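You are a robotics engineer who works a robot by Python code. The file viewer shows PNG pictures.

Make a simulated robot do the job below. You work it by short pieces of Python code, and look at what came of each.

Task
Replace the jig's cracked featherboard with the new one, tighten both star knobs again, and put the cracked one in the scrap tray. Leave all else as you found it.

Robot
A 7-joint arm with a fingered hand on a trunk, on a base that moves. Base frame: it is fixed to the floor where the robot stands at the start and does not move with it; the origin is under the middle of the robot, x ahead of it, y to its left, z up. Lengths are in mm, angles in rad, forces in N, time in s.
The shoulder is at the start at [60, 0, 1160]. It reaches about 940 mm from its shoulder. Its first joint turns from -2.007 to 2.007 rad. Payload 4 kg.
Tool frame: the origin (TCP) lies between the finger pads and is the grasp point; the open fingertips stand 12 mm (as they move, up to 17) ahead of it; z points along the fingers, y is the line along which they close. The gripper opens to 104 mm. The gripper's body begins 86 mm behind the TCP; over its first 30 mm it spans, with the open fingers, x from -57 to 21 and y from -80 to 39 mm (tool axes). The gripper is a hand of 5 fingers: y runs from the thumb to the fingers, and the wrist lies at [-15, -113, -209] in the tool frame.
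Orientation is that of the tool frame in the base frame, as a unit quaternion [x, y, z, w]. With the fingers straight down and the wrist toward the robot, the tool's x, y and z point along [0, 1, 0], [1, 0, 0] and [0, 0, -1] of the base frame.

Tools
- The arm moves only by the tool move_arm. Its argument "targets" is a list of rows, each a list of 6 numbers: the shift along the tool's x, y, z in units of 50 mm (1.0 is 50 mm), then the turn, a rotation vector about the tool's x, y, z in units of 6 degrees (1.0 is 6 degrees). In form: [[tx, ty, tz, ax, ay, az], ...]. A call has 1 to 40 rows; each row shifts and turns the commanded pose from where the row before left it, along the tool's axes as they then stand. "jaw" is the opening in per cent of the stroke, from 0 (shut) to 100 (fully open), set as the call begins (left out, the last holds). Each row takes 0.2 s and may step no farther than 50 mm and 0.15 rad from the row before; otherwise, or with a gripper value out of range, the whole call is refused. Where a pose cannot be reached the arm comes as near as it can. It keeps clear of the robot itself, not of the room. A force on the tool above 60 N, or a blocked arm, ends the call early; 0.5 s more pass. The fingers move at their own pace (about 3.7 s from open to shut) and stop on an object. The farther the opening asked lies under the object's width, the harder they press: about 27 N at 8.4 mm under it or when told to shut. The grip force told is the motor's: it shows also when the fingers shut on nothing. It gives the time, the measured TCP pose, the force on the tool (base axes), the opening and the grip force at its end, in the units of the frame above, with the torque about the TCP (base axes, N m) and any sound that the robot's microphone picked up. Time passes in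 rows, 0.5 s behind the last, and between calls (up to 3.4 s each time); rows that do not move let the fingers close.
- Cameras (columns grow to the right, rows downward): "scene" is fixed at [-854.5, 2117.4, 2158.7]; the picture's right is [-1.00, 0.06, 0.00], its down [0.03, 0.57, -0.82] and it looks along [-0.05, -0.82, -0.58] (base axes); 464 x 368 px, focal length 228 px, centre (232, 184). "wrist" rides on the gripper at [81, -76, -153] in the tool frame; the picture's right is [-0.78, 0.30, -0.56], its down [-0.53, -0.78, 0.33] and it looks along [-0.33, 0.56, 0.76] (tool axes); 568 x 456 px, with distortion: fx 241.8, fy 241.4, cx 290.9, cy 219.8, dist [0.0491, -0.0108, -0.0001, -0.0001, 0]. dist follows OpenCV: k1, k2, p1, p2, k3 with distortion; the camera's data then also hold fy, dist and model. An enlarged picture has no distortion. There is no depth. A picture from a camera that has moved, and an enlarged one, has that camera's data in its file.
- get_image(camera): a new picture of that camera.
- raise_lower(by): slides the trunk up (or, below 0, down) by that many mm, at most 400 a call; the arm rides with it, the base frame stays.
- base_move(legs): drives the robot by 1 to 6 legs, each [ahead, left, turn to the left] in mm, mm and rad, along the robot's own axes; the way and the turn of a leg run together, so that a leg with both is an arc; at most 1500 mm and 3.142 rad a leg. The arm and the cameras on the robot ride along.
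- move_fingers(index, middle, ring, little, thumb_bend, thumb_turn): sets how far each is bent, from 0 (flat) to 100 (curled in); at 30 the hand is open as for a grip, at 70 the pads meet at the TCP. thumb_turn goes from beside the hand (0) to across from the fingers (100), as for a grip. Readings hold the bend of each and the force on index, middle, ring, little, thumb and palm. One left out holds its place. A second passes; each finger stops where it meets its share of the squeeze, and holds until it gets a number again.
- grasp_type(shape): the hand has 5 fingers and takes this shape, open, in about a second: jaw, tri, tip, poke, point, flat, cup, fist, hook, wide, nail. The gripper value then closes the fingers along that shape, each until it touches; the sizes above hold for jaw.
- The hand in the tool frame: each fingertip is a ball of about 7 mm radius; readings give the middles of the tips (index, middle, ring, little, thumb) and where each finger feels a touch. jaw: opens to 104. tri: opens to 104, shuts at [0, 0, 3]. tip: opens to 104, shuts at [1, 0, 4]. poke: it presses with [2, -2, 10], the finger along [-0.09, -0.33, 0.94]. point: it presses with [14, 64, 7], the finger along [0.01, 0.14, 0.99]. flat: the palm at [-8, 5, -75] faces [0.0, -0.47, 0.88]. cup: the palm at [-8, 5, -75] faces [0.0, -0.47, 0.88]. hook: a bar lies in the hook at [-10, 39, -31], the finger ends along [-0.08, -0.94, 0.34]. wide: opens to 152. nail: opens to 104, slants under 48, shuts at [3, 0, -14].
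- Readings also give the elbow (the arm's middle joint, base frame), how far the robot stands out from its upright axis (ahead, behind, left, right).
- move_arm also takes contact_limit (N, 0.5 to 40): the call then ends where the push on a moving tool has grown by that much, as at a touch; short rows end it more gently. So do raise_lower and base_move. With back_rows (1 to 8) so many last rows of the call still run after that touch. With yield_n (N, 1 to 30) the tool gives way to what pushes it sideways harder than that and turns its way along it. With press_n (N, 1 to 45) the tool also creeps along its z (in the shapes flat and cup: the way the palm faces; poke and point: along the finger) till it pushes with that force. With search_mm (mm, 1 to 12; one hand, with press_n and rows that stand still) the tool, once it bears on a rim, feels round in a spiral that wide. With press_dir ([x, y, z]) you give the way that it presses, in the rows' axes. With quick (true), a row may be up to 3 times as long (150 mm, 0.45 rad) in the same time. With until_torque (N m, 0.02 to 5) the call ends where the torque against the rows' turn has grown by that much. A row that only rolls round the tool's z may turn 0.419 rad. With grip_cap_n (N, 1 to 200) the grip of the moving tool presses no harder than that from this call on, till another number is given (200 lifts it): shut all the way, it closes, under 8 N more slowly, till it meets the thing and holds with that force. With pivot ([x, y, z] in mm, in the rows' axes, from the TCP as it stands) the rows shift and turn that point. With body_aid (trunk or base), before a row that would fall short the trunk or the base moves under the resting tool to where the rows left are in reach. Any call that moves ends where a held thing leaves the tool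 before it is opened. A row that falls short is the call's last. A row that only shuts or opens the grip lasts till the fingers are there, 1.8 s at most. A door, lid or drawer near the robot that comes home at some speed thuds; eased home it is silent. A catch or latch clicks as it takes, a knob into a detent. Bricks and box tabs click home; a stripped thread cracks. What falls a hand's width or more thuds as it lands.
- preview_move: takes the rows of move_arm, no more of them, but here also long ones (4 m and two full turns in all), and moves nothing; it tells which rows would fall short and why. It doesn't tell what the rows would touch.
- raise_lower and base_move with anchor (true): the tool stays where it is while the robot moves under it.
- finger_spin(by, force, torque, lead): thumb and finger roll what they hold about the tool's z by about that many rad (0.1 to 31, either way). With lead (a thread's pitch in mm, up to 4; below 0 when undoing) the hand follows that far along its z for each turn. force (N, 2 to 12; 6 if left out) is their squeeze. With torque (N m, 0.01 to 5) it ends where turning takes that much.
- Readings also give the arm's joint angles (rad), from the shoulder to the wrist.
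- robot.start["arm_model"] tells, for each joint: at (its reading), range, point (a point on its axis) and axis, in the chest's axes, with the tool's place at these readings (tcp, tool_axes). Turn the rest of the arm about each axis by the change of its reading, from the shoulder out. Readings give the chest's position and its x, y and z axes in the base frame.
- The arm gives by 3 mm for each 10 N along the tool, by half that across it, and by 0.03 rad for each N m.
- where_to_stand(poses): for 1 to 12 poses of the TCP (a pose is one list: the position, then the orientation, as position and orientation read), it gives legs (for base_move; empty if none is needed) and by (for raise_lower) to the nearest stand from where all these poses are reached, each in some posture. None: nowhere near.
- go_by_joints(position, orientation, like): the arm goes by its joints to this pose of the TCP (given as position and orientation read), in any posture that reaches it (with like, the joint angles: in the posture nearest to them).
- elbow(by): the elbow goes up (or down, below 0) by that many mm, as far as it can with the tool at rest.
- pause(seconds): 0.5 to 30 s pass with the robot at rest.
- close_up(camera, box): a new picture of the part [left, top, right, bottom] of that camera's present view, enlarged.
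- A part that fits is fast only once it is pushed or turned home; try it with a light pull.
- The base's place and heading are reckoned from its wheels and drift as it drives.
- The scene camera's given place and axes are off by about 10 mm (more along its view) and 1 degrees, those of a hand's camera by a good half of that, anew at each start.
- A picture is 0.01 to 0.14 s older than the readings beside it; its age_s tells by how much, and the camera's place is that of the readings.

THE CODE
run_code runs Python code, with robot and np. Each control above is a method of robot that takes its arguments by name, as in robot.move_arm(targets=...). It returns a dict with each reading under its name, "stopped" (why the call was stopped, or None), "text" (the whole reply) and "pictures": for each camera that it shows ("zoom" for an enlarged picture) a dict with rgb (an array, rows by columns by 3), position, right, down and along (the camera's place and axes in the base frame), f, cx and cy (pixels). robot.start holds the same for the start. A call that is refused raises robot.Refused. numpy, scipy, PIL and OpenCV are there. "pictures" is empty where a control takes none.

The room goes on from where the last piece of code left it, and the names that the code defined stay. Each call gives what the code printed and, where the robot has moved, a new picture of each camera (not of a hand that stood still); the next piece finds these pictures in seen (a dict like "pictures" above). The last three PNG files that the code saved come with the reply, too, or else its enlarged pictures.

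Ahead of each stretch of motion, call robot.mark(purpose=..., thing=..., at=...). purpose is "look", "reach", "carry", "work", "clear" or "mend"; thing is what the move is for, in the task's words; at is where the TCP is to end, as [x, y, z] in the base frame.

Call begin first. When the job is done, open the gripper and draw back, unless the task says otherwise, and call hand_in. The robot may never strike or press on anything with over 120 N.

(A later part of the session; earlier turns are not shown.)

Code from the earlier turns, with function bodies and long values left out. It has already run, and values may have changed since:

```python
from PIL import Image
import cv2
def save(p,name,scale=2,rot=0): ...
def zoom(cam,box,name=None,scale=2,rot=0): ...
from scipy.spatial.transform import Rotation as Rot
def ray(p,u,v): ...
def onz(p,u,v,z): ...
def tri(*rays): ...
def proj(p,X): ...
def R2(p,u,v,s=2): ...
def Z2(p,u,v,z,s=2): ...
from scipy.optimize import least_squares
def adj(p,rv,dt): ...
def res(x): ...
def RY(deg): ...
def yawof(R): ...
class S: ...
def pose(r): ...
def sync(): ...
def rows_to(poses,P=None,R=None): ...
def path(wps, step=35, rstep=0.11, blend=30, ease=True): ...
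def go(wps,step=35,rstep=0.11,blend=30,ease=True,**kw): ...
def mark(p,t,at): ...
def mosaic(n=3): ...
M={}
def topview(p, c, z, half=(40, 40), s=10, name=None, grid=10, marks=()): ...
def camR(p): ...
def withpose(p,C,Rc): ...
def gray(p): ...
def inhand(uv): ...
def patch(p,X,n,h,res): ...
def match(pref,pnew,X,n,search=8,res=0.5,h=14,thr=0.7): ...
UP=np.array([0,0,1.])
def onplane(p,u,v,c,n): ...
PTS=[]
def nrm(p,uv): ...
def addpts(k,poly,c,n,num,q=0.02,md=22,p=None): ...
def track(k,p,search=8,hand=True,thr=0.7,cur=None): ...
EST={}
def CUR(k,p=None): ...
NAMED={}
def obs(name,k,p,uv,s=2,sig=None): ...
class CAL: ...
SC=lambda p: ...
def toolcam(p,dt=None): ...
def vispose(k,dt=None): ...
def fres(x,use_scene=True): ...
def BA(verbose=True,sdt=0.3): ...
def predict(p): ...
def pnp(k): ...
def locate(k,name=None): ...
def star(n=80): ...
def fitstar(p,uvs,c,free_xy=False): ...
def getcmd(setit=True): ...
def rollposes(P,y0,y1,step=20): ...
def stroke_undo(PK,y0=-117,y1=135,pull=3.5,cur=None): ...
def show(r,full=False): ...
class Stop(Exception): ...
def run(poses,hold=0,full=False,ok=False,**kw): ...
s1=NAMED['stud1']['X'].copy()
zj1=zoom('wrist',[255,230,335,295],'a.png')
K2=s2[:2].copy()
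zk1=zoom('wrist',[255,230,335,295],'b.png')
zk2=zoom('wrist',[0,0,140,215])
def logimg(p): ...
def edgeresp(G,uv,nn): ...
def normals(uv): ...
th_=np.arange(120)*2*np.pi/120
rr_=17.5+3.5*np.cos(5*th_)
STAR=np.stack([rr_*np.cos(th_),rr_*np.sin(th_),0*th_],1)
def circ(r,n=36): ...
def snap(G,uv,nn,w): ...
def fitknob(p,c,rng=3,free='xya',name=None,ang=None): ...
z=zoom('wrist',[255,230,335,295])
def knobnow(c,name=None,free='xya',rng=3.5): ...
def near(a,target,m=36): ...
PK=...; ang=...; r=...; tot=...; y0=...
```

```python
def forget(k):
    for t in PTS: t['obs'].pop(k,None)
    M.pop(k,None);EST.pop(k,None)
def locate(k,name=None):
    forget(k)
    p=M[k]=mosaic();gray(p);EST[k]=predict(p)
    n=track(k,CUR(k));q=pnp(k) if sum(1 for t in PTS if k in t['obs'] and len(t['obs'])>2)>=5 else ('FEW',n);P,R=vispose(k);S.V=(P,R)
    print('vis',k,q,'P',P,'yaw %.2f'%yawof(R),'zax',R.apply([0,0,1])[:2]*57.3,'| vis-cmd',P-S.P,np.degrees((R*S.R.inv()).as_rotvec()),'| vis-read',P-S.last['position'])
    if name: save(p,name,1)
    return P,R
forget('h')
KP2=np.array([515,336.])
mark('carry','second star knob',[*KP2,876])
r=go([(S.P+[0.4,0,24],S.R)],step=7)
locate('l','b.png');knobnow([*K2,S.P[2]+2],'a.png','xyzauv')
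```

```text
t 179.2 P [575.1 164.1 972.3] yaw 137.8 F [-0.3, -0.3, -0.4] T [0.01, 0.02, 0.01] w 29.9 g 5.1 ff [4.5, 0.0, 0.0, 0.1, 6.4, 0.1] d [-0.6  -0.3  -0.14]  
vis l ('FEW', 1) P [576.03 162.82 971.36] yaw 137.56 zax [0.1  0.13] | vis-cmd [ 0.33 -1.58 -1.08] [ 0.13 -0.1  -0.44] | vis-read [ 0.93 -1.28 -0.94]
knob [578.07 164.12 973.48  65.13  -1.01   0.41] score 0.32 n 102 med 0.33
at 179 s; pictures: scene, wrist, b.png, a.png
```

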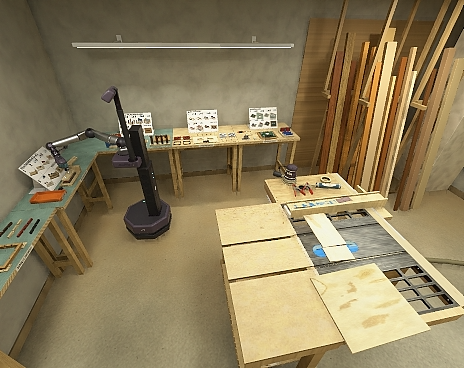

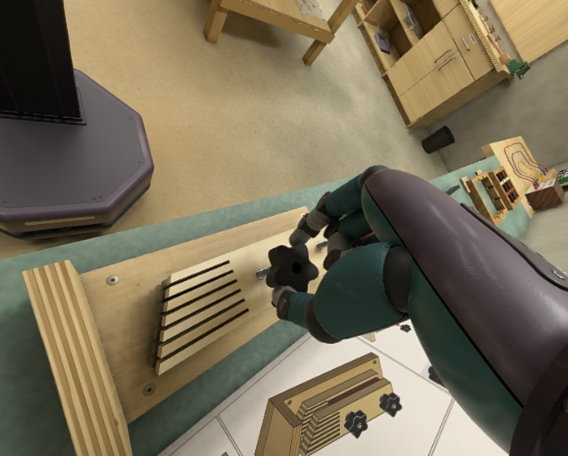

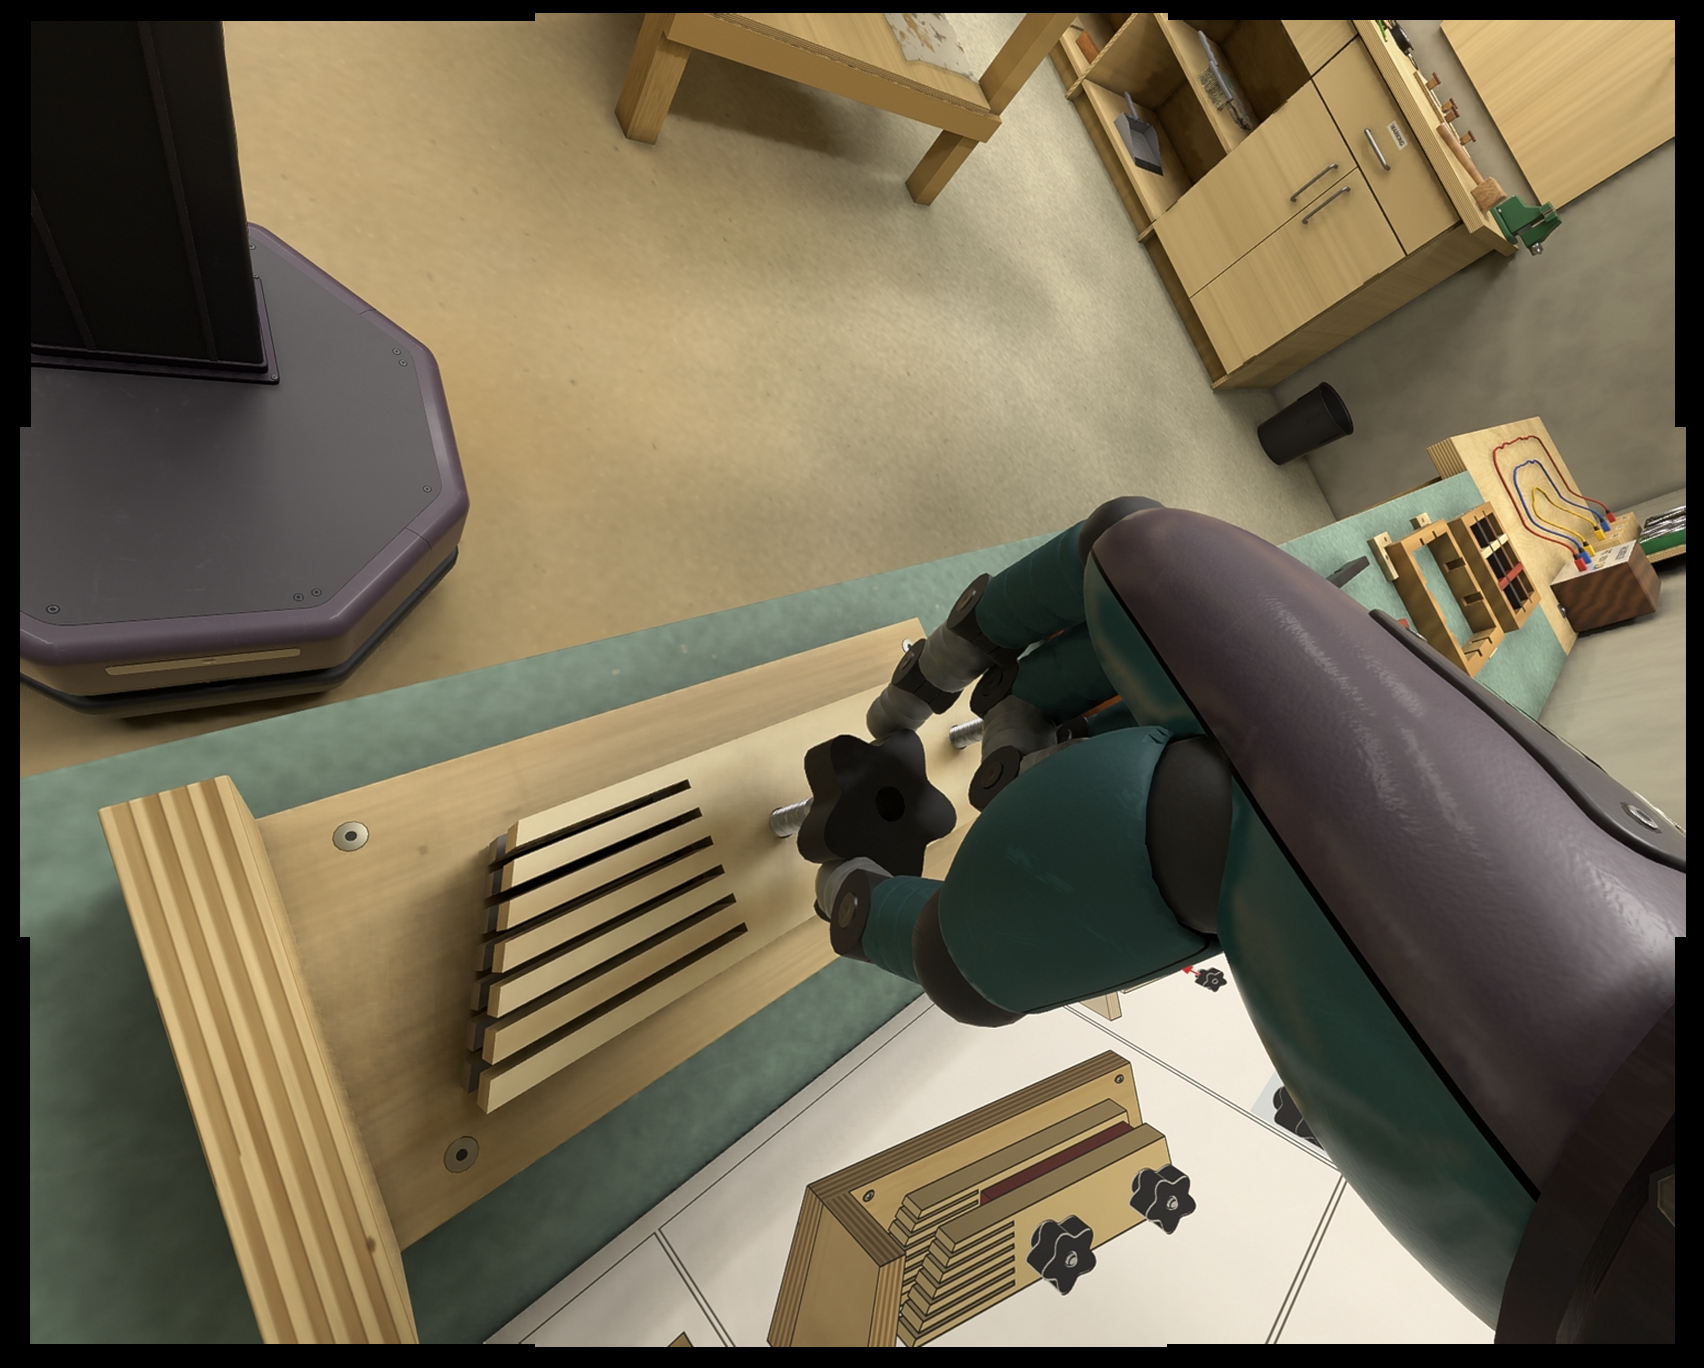

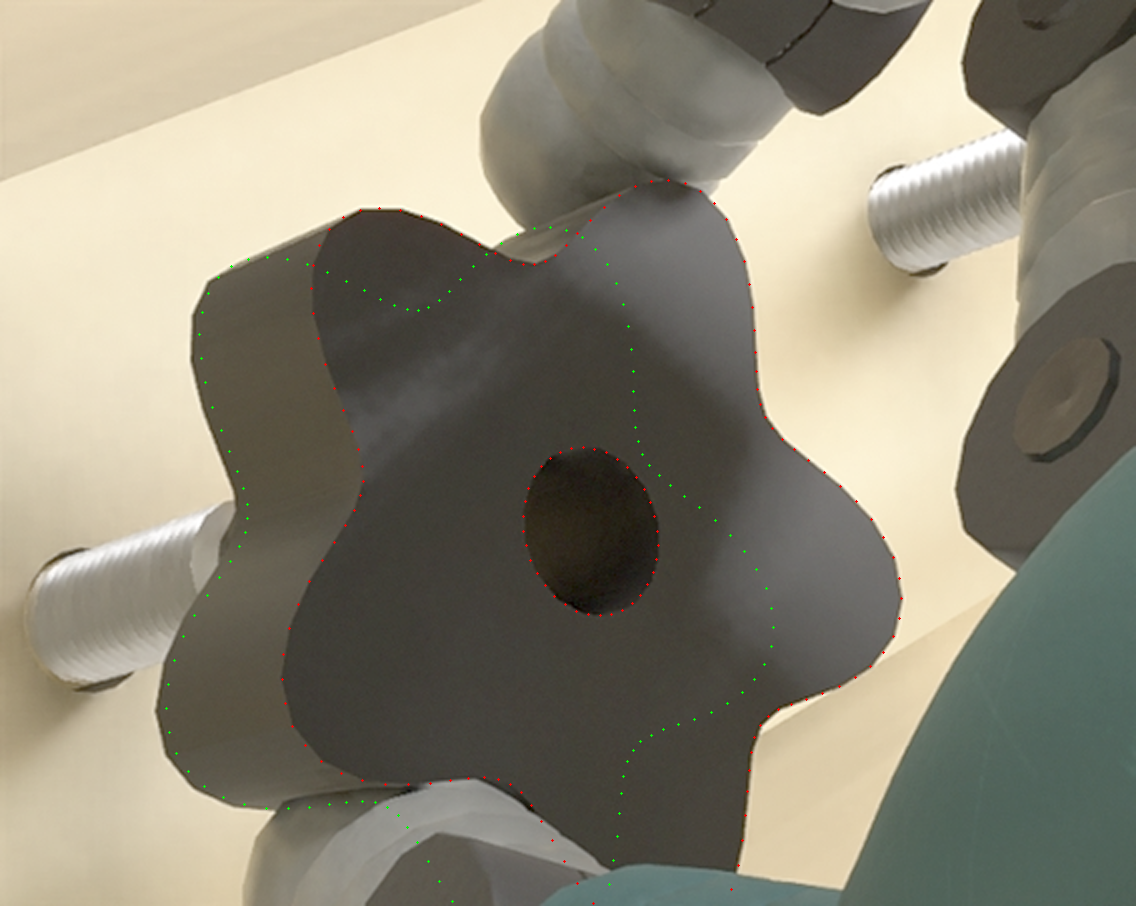

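```python
r=go([([520,322,975],RY(55)),([*KP2,930],RY(38)),([*KP2,884],RY(35))],step=25,rstep=0.13,jaw=0,grip_cap_n=10)
r=go([([*KP2,876.2],RY(35))],step=3,hold=2);print(r['touch'])
locate('m');fitknob(CUR('m',zoom('wrist',[255,230,335,295])),np.array([*KP2,878.5]),5,'xyzauv','a.png')
```

```text
t 183.3 P [516.  336.3 885.3] yaw 34.7 F [0.2, 0.1, 0.5] T [-0.01, 0.0, -0.01] w 30.6 g 4.5 ff [3.9, 0.0, 0.1, 0.1, 5.5, 0.1] d [1.  0.3 1.3]  
t 184.7 P [515.  334.2 877. ] yaw 34.7 F [-0.3, 0.27, 0.11] T [0.01, 0.0, -0.03] w 30.7 g 4.9 ff [4.0, 0.0, 0.1, 0.0, 5.4, 0.0] d [ 0.  -1.8  0.8]  
[[-0.6, 19.6, 3.6], None, None, None, [-0.1, -16.1, 3.5]]
vis m (20, 20, 0.18) P [514.8  334.5  876.64] yaw 34.66 zax [-0.03 -0.03] | vis-cmd [-0.2  -1.5   0.44] [-0.03  0.03 -0.34] | vis-read [-0.2   0.3  -0.36]
knob [515.01 333.06 879.2   31.02   0.67   0.58] score 0.24 n 104 med 0.41
at 185 s; pictures: scene, wrist, a.png
```

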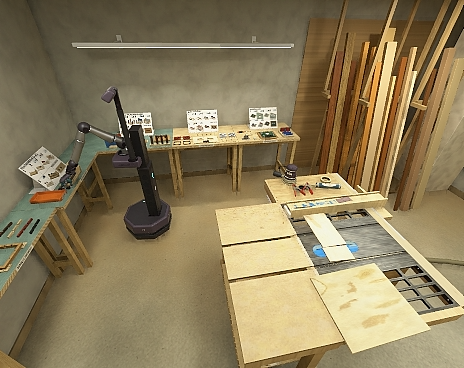

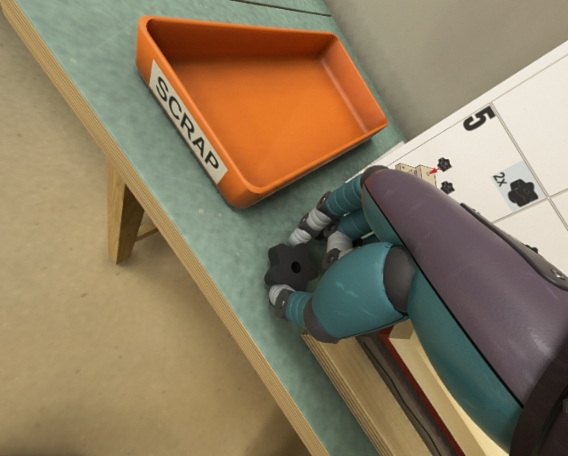

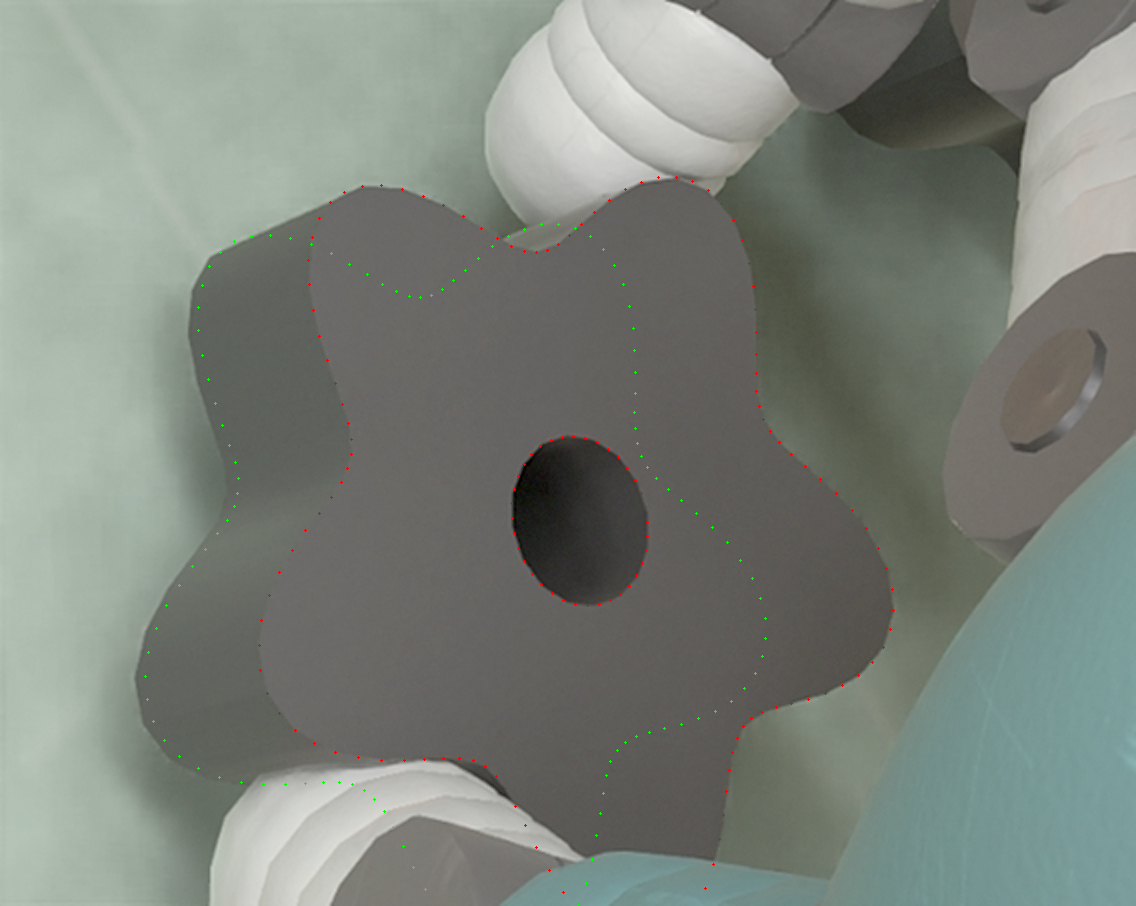

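```python
mark('clear','second star knob',[*KP2,940])
r=run([],hold=1,jaw=54)
locate('m');KN2=fitknob(CUR('m',zoom('wrist',[255,230,335,295])),np.array([*KP2,878.5]),5,'xya')
J=7.0
def JG(u,v=0,z=0):
    a=np.radians(J);return np.array([s1[0]+u*np.sin(a)+v*np.cos(a),s1[1]-u*np.cos(a)+v*np.sin(a),z])
mark('reach','upper featherboard',JG(62,0,917))
r=go([([*KP2,915],RY(33)),([522,320,978],RY(24)),(JG(62,0,975),RY(J))],step=30,blend=30)
r=robot.grasp_type(shape='jaw');show(r)
locate('n','a.png');zoom('scene',[45,152,92,200],'b.png')
```

```text
t 186.4 P [515.  334.1 877. ] yaw 34.7 F [0.1, 0.2, -0.09] T [0.03, -0.03, -0.02] w 57.1 g 0.0 ff [0.0, 0.0, 0.1, 0.0, 0.0, 0.1] d [ 0.  -1.9  0.8]  
vis m (20, 20, 0.19) P [514.71 334.35 876.75] yaw 34.65 zax [-0.08 -0.04] | vis-cmd [-0.29 -1.65  0.55] [-0.04  0.08 -0.35] | vis-read [-0.29  0.25 -0.25]
knob [515.31 332.53 878.5   31.07   0.     0.  ] score 0.25 n 109 med 0.50
t 189.2 P [571.5 181.5 975.9] yaw 6.9 F [0.0, -0.1, 0.4] T [0.01, -0.02, -0.01] w 57.1 g 0.1 ff [0.0, 0.1, 0.0, 0.0, 0.0, 0.0] d [-1.62 -0.6   0.9 ]  
t 190.1 P [571.5 181.1 976.1] yaw 6.9 F [0.1, -0.6, -1.0] T [0.03, -0.01, -0.02] w 95.3 g 0.1 ff [0.0, 0.0, 0.0, 0.0, 0.0, 0.0] d [-1.62 -1.    1.1 ]  
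vis n (63, 62, 0.2) P [572.35 180.47 975.15] yaw 7.02 zax [-0.07  0.15] | vis-cmd [-0.77 -1.63  0.15] [0.15 0.07 0.02] | vis-read [ 0.85 -0.63 -0.95]
at 190 s; pictures: scene, wrist, a.png, b.png
```

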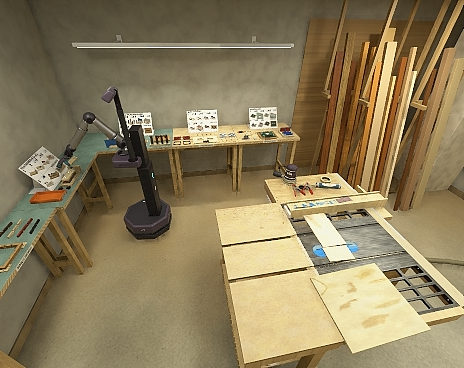

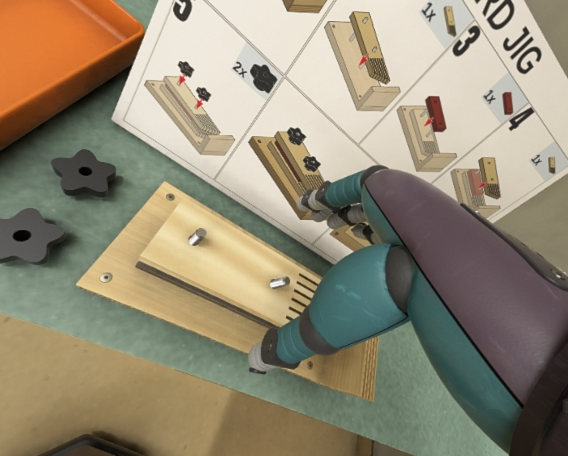

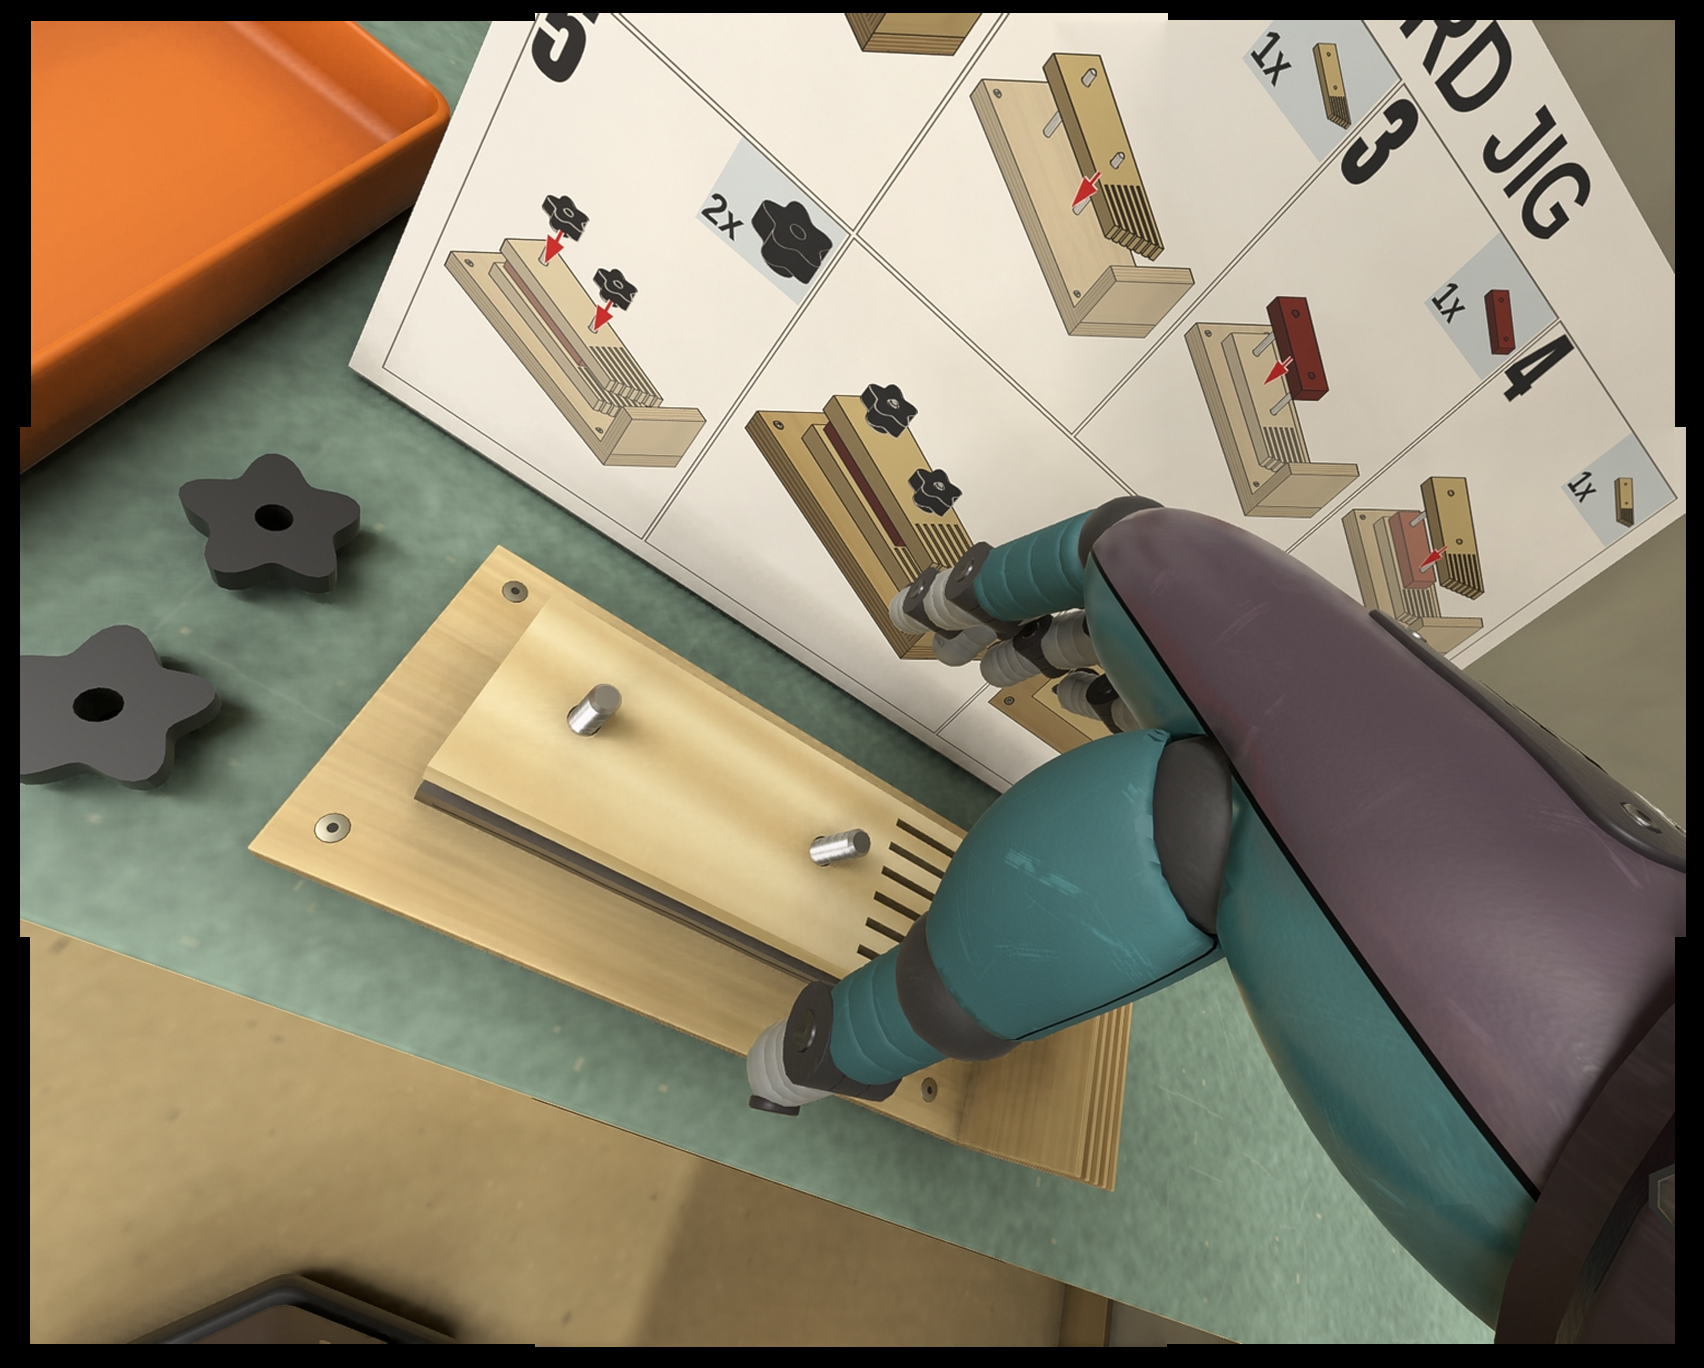

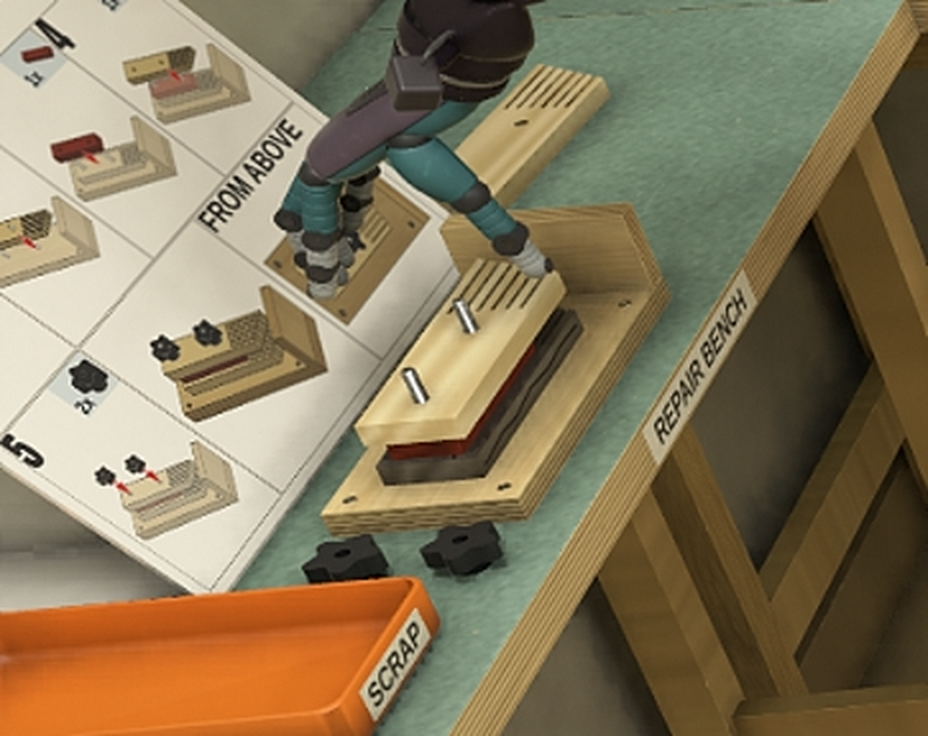

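```python
zn1=zoom('wrist',[175,215,225,255],'a.png');zn2=zoom('wrist',[255,262,305,302],'b.png')
def fitcirc(p,c,r,rng=1.5,freer=True):
    G=logimg(p);X=circ(r,60)+c;uv0=proj(p,X);nn=normals(uv0)
    ex=proj(p,X+[1,0,0])-uv0;ey=proj(p,X+[0,1,0])-uv0
    g=np.arange(-rng,rng+.01,0.1);D=np.array([(x,y) for x in g for y in g])
    uv=uv0+D[:,0,None,None]*ex+D[:,1,None,None]*ey
    sc=np.sqrt(np.minimum(edgeresp(G,uv,np.broadcast_to(nn,uv.shape)),0.1)).mean(1);j=sc.argmax()
    x=np.array([c[0]+D[j,0],c[1]+D[j,1],r]);mod=lambda x:circ(x[2] if freer else r,60)+[x[0],x[1],c[2]]
    for w in(2.5,2,1.5):
        uv=proj(p,mod(x));nn=normals(uv);q,ok=snap(G,uv,nn,w)
        s=least_squares(lambda y:((proj(p,mod(y))-q)*nn).sum(1)[ok],x,loss='cauchy',f_scale=0.5);x=s.x
    return np.array([x[0],x[1],c[2]]),round(x[2],2),int(ok.sum()),round(float(np.median(np.abs(s.fun))),2)
def obsc(name,k,p,r,c=None,rng=1.2):
    q=CUR(k,p);o=fitcirc(q,NAMED[name]['X'] if c is None else np.array(c,float),r,rng);print(name,k,o)
    obs(name,k,p,proj(q,o[0])[0],1,sig=0.35*p['f']/725)
obs('screw4','l',M['l'],(461,1154.5),1);obs('screw4','k',M['k'],(583,541.5),1);obs('screw4','f',M['f'],(569.5,326.5),1)
obs('screw3','l',M['l'],(350.5,836),1);obs('screw3','n',M['n'],(929,1089.5),1)
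obs('screw near','l',M['l'],(908,646),1,2);obs('screw near','n',M['n'],(332,827.5),1);obs('screw far','n',M['n'],(514.5,591.5),1)
obs('fence c','l',M['l'],(100,809),1);obs('fence c','n',M['n'],(1114,1191),1);obs('fence c','k',M['k'],(918,393),1);obs('fence c','f',M['f'],(879,218),1)
obs('fence d','k',M['k'],(577,310),1);obs('fence d','f',M['f'],(565,79),1)
obs('x4','l',M['l'],(658,1231),1);obs('x4','k',M['k'],(395,666),1);obs('x4','f',M['f'],(395,398),1);obs('x4','n',M['n'],(938,734),1)
obs('stud1','k',M['k'],(967,1167),1);obs('stud2','k',zk1,(578,474))
obs('tip','l',M['l'],(487,1114),1);obs('tip','k',M['k'],(685,487),1);obs('tip','f',M['f'],(660,253),1)
obsc('stud1','n',zn1,3.0);obsc('stud2','n',zn2,3.0)
BA(1,sdt=1.0)
sh=np.array([t['X'] for t in PTS if t['tag']=='sheet' and len(t['obs'])>3]);c0=sh.mean(0);nS=np.linalg.svd(sh-c0)[2][2];nS*=np.sign(nS[2]);print(c0,nS,np.std((sh-c0)@nS))
n0=len(PTS)
addpts('n',[(740,400),(900,370),(980,500),(880,660)],c0,nS,25,md=18)
addpts('l',[(770,1290),(810,1170),(1130,1040),(1210,1220),(1000,1300)],c0,nS,25)
addpts('k',[(100,60),(260,60),(340,170),(340,620),(60,480)],c0,nS,30)
addpts('k',[(400,60),(730,60),(790,330),(570,280),(500,420),(420,400)],[0,0,CAL.zb],UP,50,md=26)
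addpts('n',[(60,850),(220,880),(720,1090),(1080,1230),(1060,1260),(60,910)],[0,0,CAL.zb],UP,40,md=26)
addpts('n',[(1160,1040),(1240,1060),(1420,1310),(1160,1280)],[0,0,CAL.zb],UP,20,md=26)
def trackall(n0,keys,search=3):
    global PTS
    allp=PTS;PTS=allp[n0:]
    try: print({k:track(k,CUR(k),search) for k in keys})
    finally: PTS=allp
trackall(n0,[k for k in M if k!='0'])
BA(2,sdt=1.0)
```

```text
stud1 n (array([565.47, 243.64, 943.65]), np.float64(2.98), 60, 0.25)
stud2 n (array([575.37, 164.09, 943.32]), np.float64(2.96), 60, 0.24)
it 18 mount [-15.2    1.14  -0.26  -2.33   6.5    8.97] bench z 858.39 pp [-0.16 -0.16]
a 151 med 0.16 [-15.9    2.11  -0.04   6.8   -2.29  -8.93] [ 1.26 -0.93  0.24]
b 141 med 0.24 [-16.38   1.83  -1.58   6.11  -0.84  -9.27] [ 0.7   0.95 -1.05]
0 63 med 0.20 [-14.94   1.97   0.54   7.12  -2.06  -8.68] [-0.75 -0.51 -0.54]
c 95 med 0.22 [-14.51   0.92  -0.61   6.84  -1.14  -7.68] [ 0.05 -0.53  0.98]
d 97 med 0.20 [-14.9    0.83   1.31   7.29  -0.67  -9.25] [-1.46 -0.24 -1.47]
e 15 med 0.25 [-16.29   1.28   1.19  -7.02   1.14  -8.03] [ 0.53 -1.44 -0.85]
f 47 med 0.27 [-11.41  -0.53  -0.64  -6.32  -4.03  -9.28] [ 1.   -0.5  -0.81]
g 20 med 0.32 [-17.53   3.55   1.96  -3.18   7.23  -8.91] [ 1.22 -1.06 -0.7 ]
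i 37 med 0.36 [-14.58   0.61  -0.19   6.05   2.62  -7.5 ] [-0.28 -0.33 -0.02]
j 32 med 0.29 [-16.68   0.68  -0.54   7.11   2.62  -8.15] [-0.49 -0.74 -2.03]
k 8 med 0.34 [-13.32  -0.26  -4.09  -6.26  -4.86  -8.27] [ 0.87 -0.15  0.36]
l 7 med 0.37 [-16.15   1.88  -0.87  -2.95   6.6   -8.7 ] [ 1.4  -0.74 -0.63]
m 20 med 0.38 [-15.98   0.13   1.11   6.28   1.37  -8.53] [ 0.03  0.24 -0.75]
n 70 med 0.30 [-14.79   0.99  -1.14   6.64  -1.74  -8.35] [ 0.78 -0.62 -1.01]
S 19 med 0.66 [ -7.35  18.56 -11.78  -0.1    7.13  -1.32] 
[725.5  271.61 990.34] [-0.86 -0.1   0.5 ] 0.20003868483034676
{'a': 36, 'b': 50, 'c': 30, 'd': 28, 'e': 0, 'f': 44, 'g': 6, 'i': 0, 'j': 0, 'k': 30, 'l': 21, 'm': 0, 'n': 47}
it 29 mount [-14.9    1.31   0.29  -2.38   6.39   8.95] bench z 858.43 pp [-0.18 -0.11]
a 187 med 0.16 [-15.26   2.33   0.51   6.57  -2.47  -9.05] [ 1.18 -1.02  0.11]
b 191 med 0.22 [-16.18   2.    -0.96   6.    -0.94  -9.29] [ 0.68  0.9  -1.1 ]
0 63 med 0.20 [-14.69   2.     1.06   7.    -2.08  -8.73] [-0.77 -0.47 -0.62]
c 125 med 0.19 [-14.34   1.    -0.07   6.78  -1.23  -7.69] [ 0.06 -0.56  0.94]
d 125 med 0.18 [-14.68   0.91   1.87   7.22  -0.78  -9.26] [-1.45 -0.28 -1.52]
e 15 med 0.34 [-16.55   1.32   1.71  -7.07   1.11  -7.97] [ 0.48 -1.49 -0.84]
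f 91 med 0.20 [-10.8    0.59   0.02  -6.14  -3.88  -9.33] [ 1.04 -0.51 -0.77]
g 26 med 0.27 [-17.93   3.74   2.3   -3.24   7.21  -8.9 ] [ 1.16 -1.07 -0.73]
i 37 med 0.35 [-14.39   0.79   0.27   6.04   2.53  -7.47] [-0.24 -0.33 -0.02]
j 32 med 0.29 [-16.48   0.83  -0.07   7.1    2.53  -8.12] [-0.44 -0.74 -2.03]
k 78 med 0.13 [-11.85  -0.29  -3.78  -6.29  -4.49  -8.16] [ 0.85 -0.11  0.46]
l 53 med 0.13 [-15.13   1.64   0.19  -2.71   6.46  -8.38] [ 1.38 -0.87 -0.35]
m 20 med 0.37 [-15.74   0.36   1.58   6.26   1.29  -8.56] [ 0.08  0.26 -0.79]
n 157 med 0.17 [-15.1    1.18  -0.59   6.58  -1.76  -8.3 ] [ 0.73 -0.64 -1.  ]
S 19 med 0.65 [ -7.57  18.68 -11.36  -0.25   7.85  -0.96] 
stud1 [565.5  243.55 943.62]
screw far [603.73 285.46 876.51]
screw near [518.29 275.21 876.69]
base c [614.73 299.06 874.33]
base c2 [505.16 285.84 874.4 ]
top c [534.89 264.74 921.15]
top c2 [590.21 271.61 921.43]
top cb [534.67 264.98 906.37]
low cb [534.87 264.78 876.5 ]
low c2 [590.07 271.69 891.88]
screw3 [543.77  64.51 876.69]
fence c [536.19  29.05 933.76]
bench corner [439.62 579.43 858.47]
sheet foot [831.32 397.91 860.7 ]
x1 [720.95 275.27 983.03]
x2 [643.32 366.35 870.67]
x3 [655.7  267.12 871.21]
sheet TR [ 839.98  -24.78 1123.71]
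stud2 [575.07 164.08 943.55]
screw4 [629.24  74.77 876.35]
fence d [644.72  41.59 932.72]
x4 [673.81 117.23 870.62]
tip [613.8   77.49 921.11]
at 190 s; pictures: a.png, b.png
```

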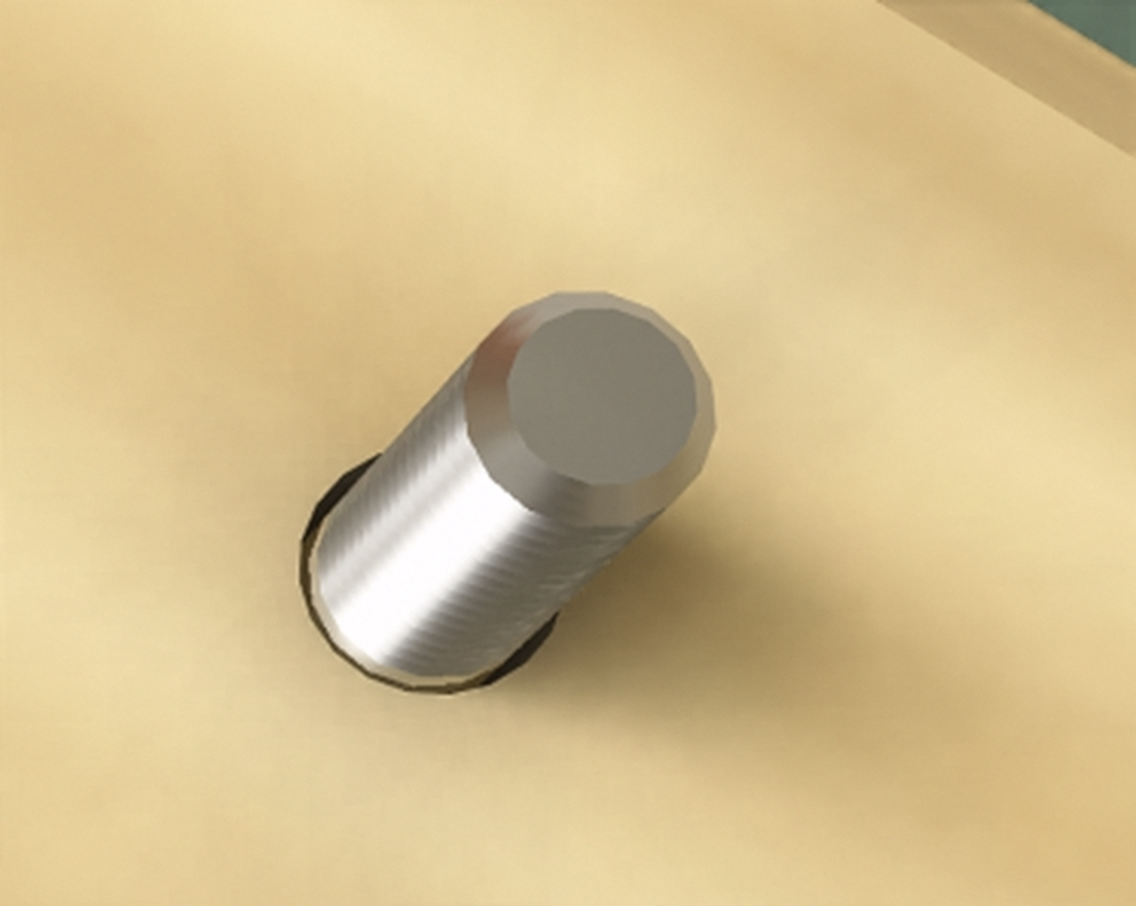

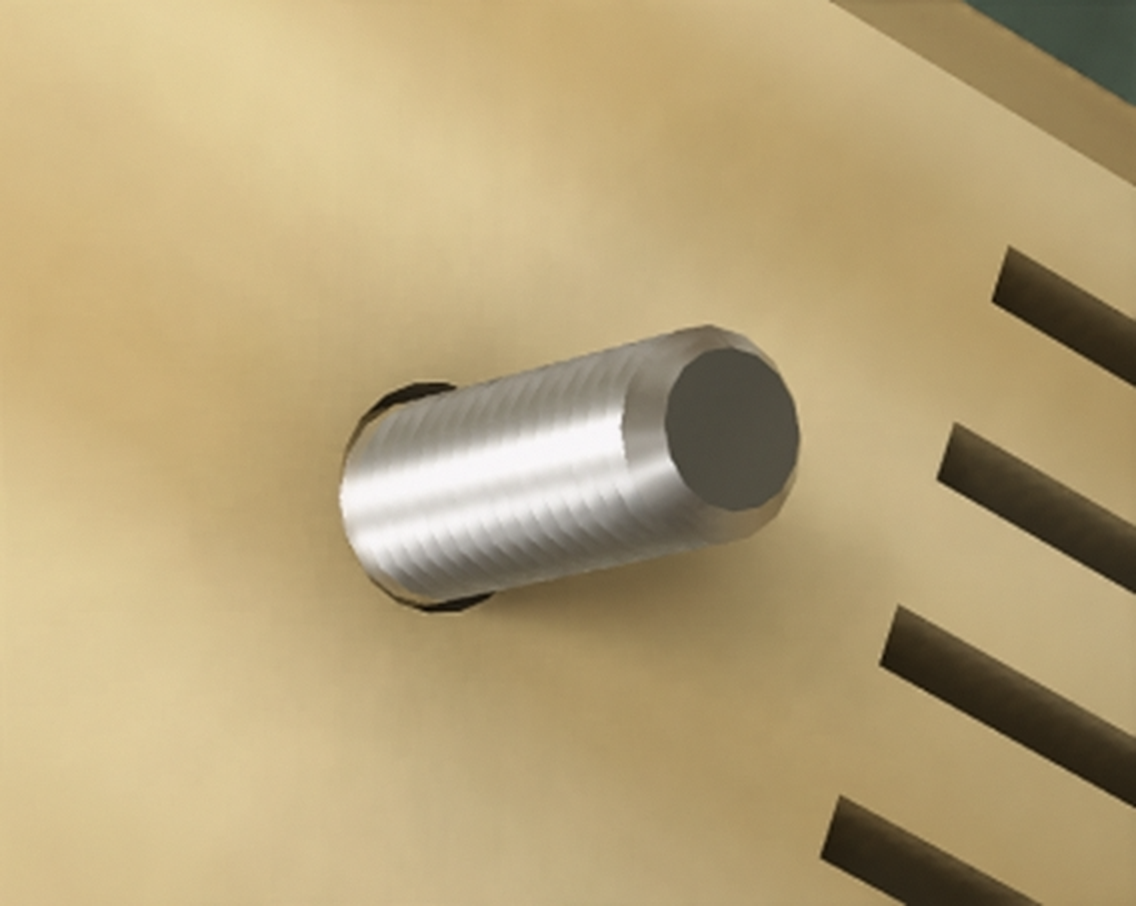

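```python
s1=NAMED['stud1']['X'].copy();s2=NAMED['stud2']['X'].copy();J=np.degrees(np.arctan2((s2-s1)[0],-(s2-s1)[1]));print(J)
def UV(X):
    a=np.radians(J);d=np.array(X)-s1;return np.array([d[0]*np.sin(a)-d[1]*np.cos(a),d[0]*np.cos(a)+d[1]*np.sin(a),X[2]])
for n in('top c','top c2','tip','fence c','fence d'): print(n,UV(NAMED[n]['X']))
print(UV(onz(CUR('l'),517,820,921.5)),UV(onz(CUR('l'),688,780,921.5)),UV(Z2(CUR('n',zn2),1009,246,921.5)),UV(Z2(CUR('n',zn2),991,301,921.5)),UV(Z2(CUR('n',zn2),955,423,921.5)))
print(fitcirc(CUR('n',zn1),JG(0,0,921.5),4.75,0.8),fitcirc(CUR('n',zn2),JG(80,0,921.5),4.75,0.8))
print('spacer corner',UV(onz(CUR('i'),976,1253,891.5)),UV(onz(CUR('i'),1069,1093,891.5)))
mark('reach','upper featherboard',JG(60,0,917))
r=go([(JG(60,0,917)+[0.5,1,0],RY(J))],step=20,jaw=70)
locate('o')
```

```text
6.870445673698354
top c [-24.7  -27.85 921.15]
top c2 [-24.91  27.89 921.43]
tip [170.64  28.09 921.11]
fence c [209.45 -54.76 933.76]
fence d [209.99  54.49 932.72]
[145.81 -28.16 921.5 ] [102.11 -21.86 921.5 ] [102.21  22.47 921.5 ] [102.16  19.78 921.5 ] [102.24  14.03 921.5 ]
(array([565.91, 243.26, 921.5 ]), np.float64(4.73), 26, 0.4) (array([575.41, 163.78, 921.5 ]), np.float64(4.76), 29, 0.29)
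spacer corner [-19.64 -19.28 891.5 ] [-18.61  19.98 891.5 ]
t 191.9 P [574.3 183.4 917.6] yaw 6.9 F [0.2, 0.4, 0.0] T [0.01, -0.01, 0.0] w 73.6 g 0.1 ff [0.1, 0.0, 0.0, 0.0, 0.1, 0.1] d [ 1.12 -1.58  0.6 ]  
vis o (79, 78, 0.11) P [573.49 183.93 917.29] yaw 6.96 zax [-0.12  0.14] | vis-cmd [ 0.31 -1.05  0.29] [0.14 0.12 0.09] | vis-read [-0.81  0.53 -0.31]
at 192 s; pictures: scene, wrist, 369_zoom.png, 370_zoom.png, 371_zoom.png
```

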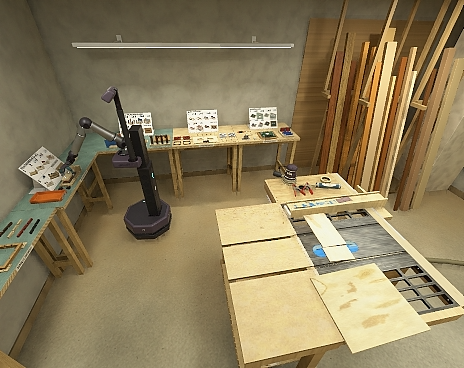

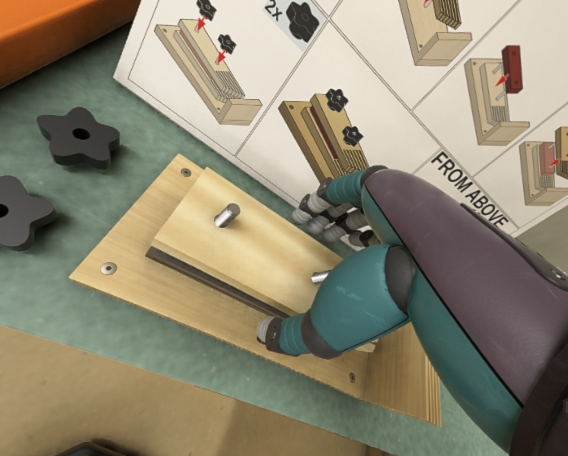

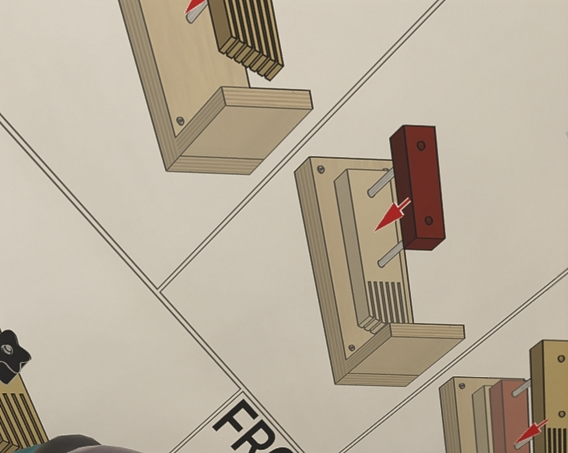

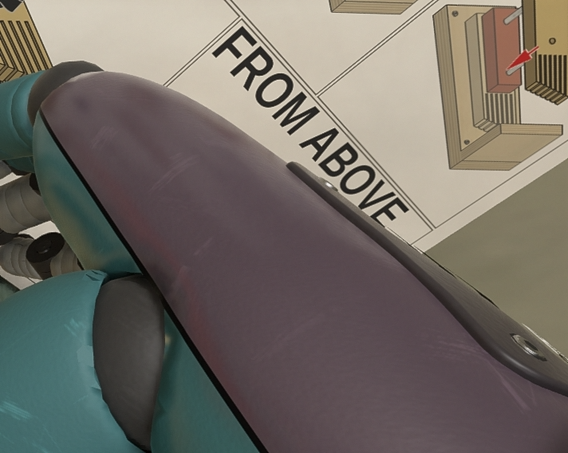

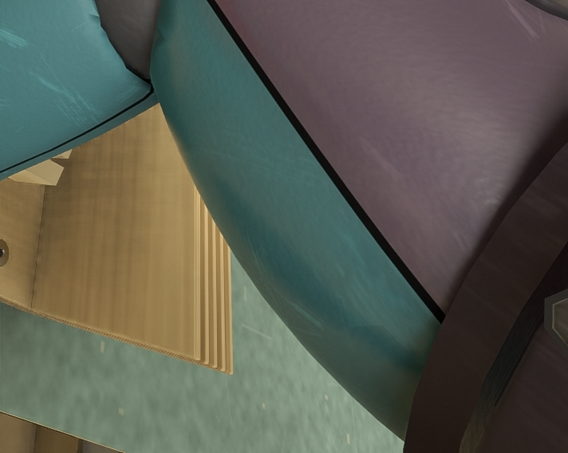

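```python
r=run([],hold=3,jaw=0,grip_cap_n=15,full=True)
zoom('wrist',[130,150,380,350],'a.png')
```

```text
clock: 193.7
position: [574.1, 183.5, 917.2]
orientation: [0.663, 0.749, 0.001, -0.002]
ft_force: [-0.4, -0.5, -0.6]
mean force: [0.02, 0.09, 0.07]
wrist_torque: [-0.01, 0.03, 0.06]
width: 49.2
grip_force: 15.1
shape: jaw
bend: [51.0, 51.0, 52.0, 56.0, 52.0, 100.0]
finger forces: [8.2, 4.8, 1.7, 0.0, 15.0, 0.0]
fingertips: [[6.1, 30.5, 4.3], [-11.3, 30.3, 3.9], [-27.4, 31.2, 0.1], [-43.0, 28.6, -11.6], [0.3, -33.6, 3.4]]
touch: [[5.9, 27.1, 3.9], [-11.0, 26.3, 3.6], [-27.1, 25.7, 0.3], -, [-0.2, -29.0, 2.8]]
joint angles: [-0.595, 0.761, -0.291, 1.815, -0.278, -0.038, 0.604]
elbow: [258.1, 133.3, 1416.1]
joints allow a turn about the tool's z of: [2.967, -3.665]
trunk travel left (down, up): [-740.0, 250.0]
robot x, y, heading: [1.3, -2.5, 0.003]
stands out: [641.0, 276.0, 276.0, 276.0]
chest position: [2.0, 0.9, 1160.4]
chest axes: [[1.0, 0.0, -0.0015], [0.0, 1.0, -0.0014], [0.0015, 0.0014, 1.0]]
at 194 s; pictures: scene, wrist, a.png
```

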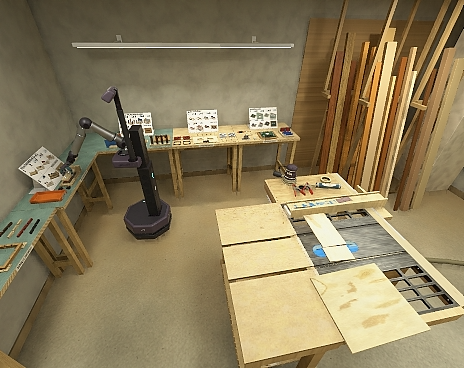

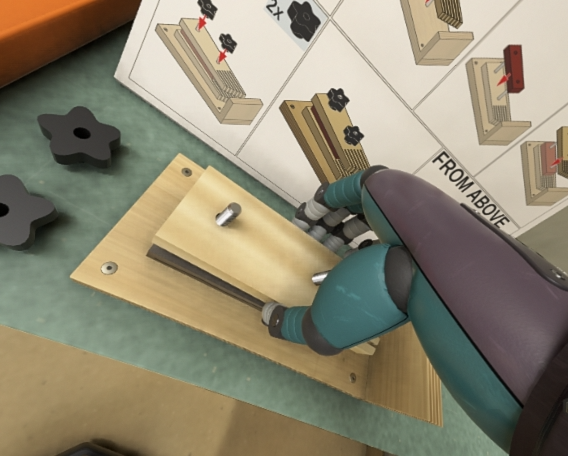

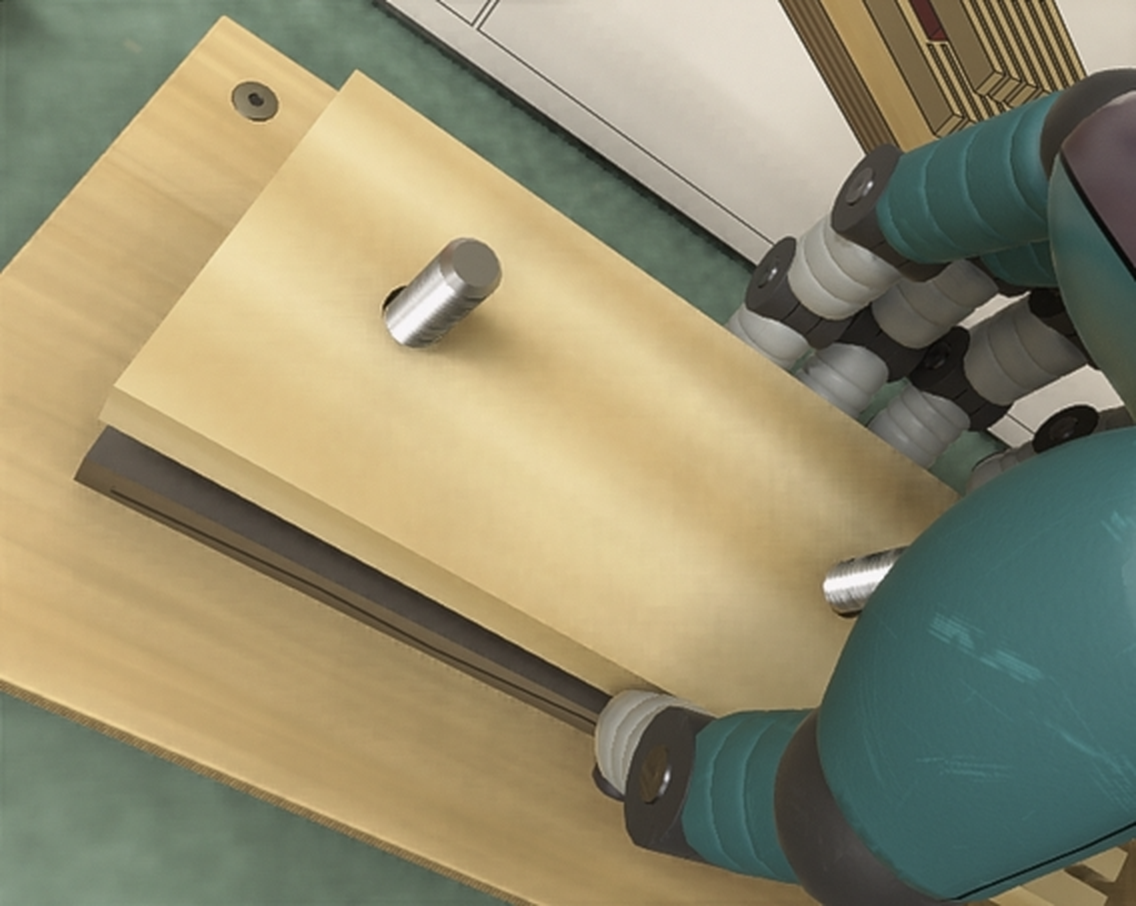

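```python
mark('carry','upper featherboard',[610,-110,869])
r=go([(S.P+[0,0,50],S.R)],step=10,contact_limit=12,ok=True);print(r['touch'])
locate('p','b.png')
zp1=zoom('wrist',[130,150,350,326],'a.png');zoom('scene',[45,148,92,190],'c.png')
```

```text
t 196.3 P [573.8 185.3 968.7] yaw 6.6 F [-0.4, 0.1, -0.8] T [-0.01, 0.03, 0.0] w 48.6 g 15.5 ff [8.0, 5.0, 1.9, 0.0, 15.2, 0.0] d [0.62 0.32 1.7 ]  
[[6.5, 27.2, 3.9], [-10.8, 26.6, 4.0], [-27.7, 26.0, 0.1], None, [-0.3, -28.9, 2.3]]
vis p (144, 142, 0.08) P [572.78 184.64 966.61] yaw 6.51 zax [-0.11  0.09] | vis-cmd [-0.39 -0.34 -0.39] [ 0.09  0.11 -0.36] | vis-read [-1.02 -0.66 -2.09]
at 196 s; pictures: scene, wrist, b.png, a.png, c.png
```

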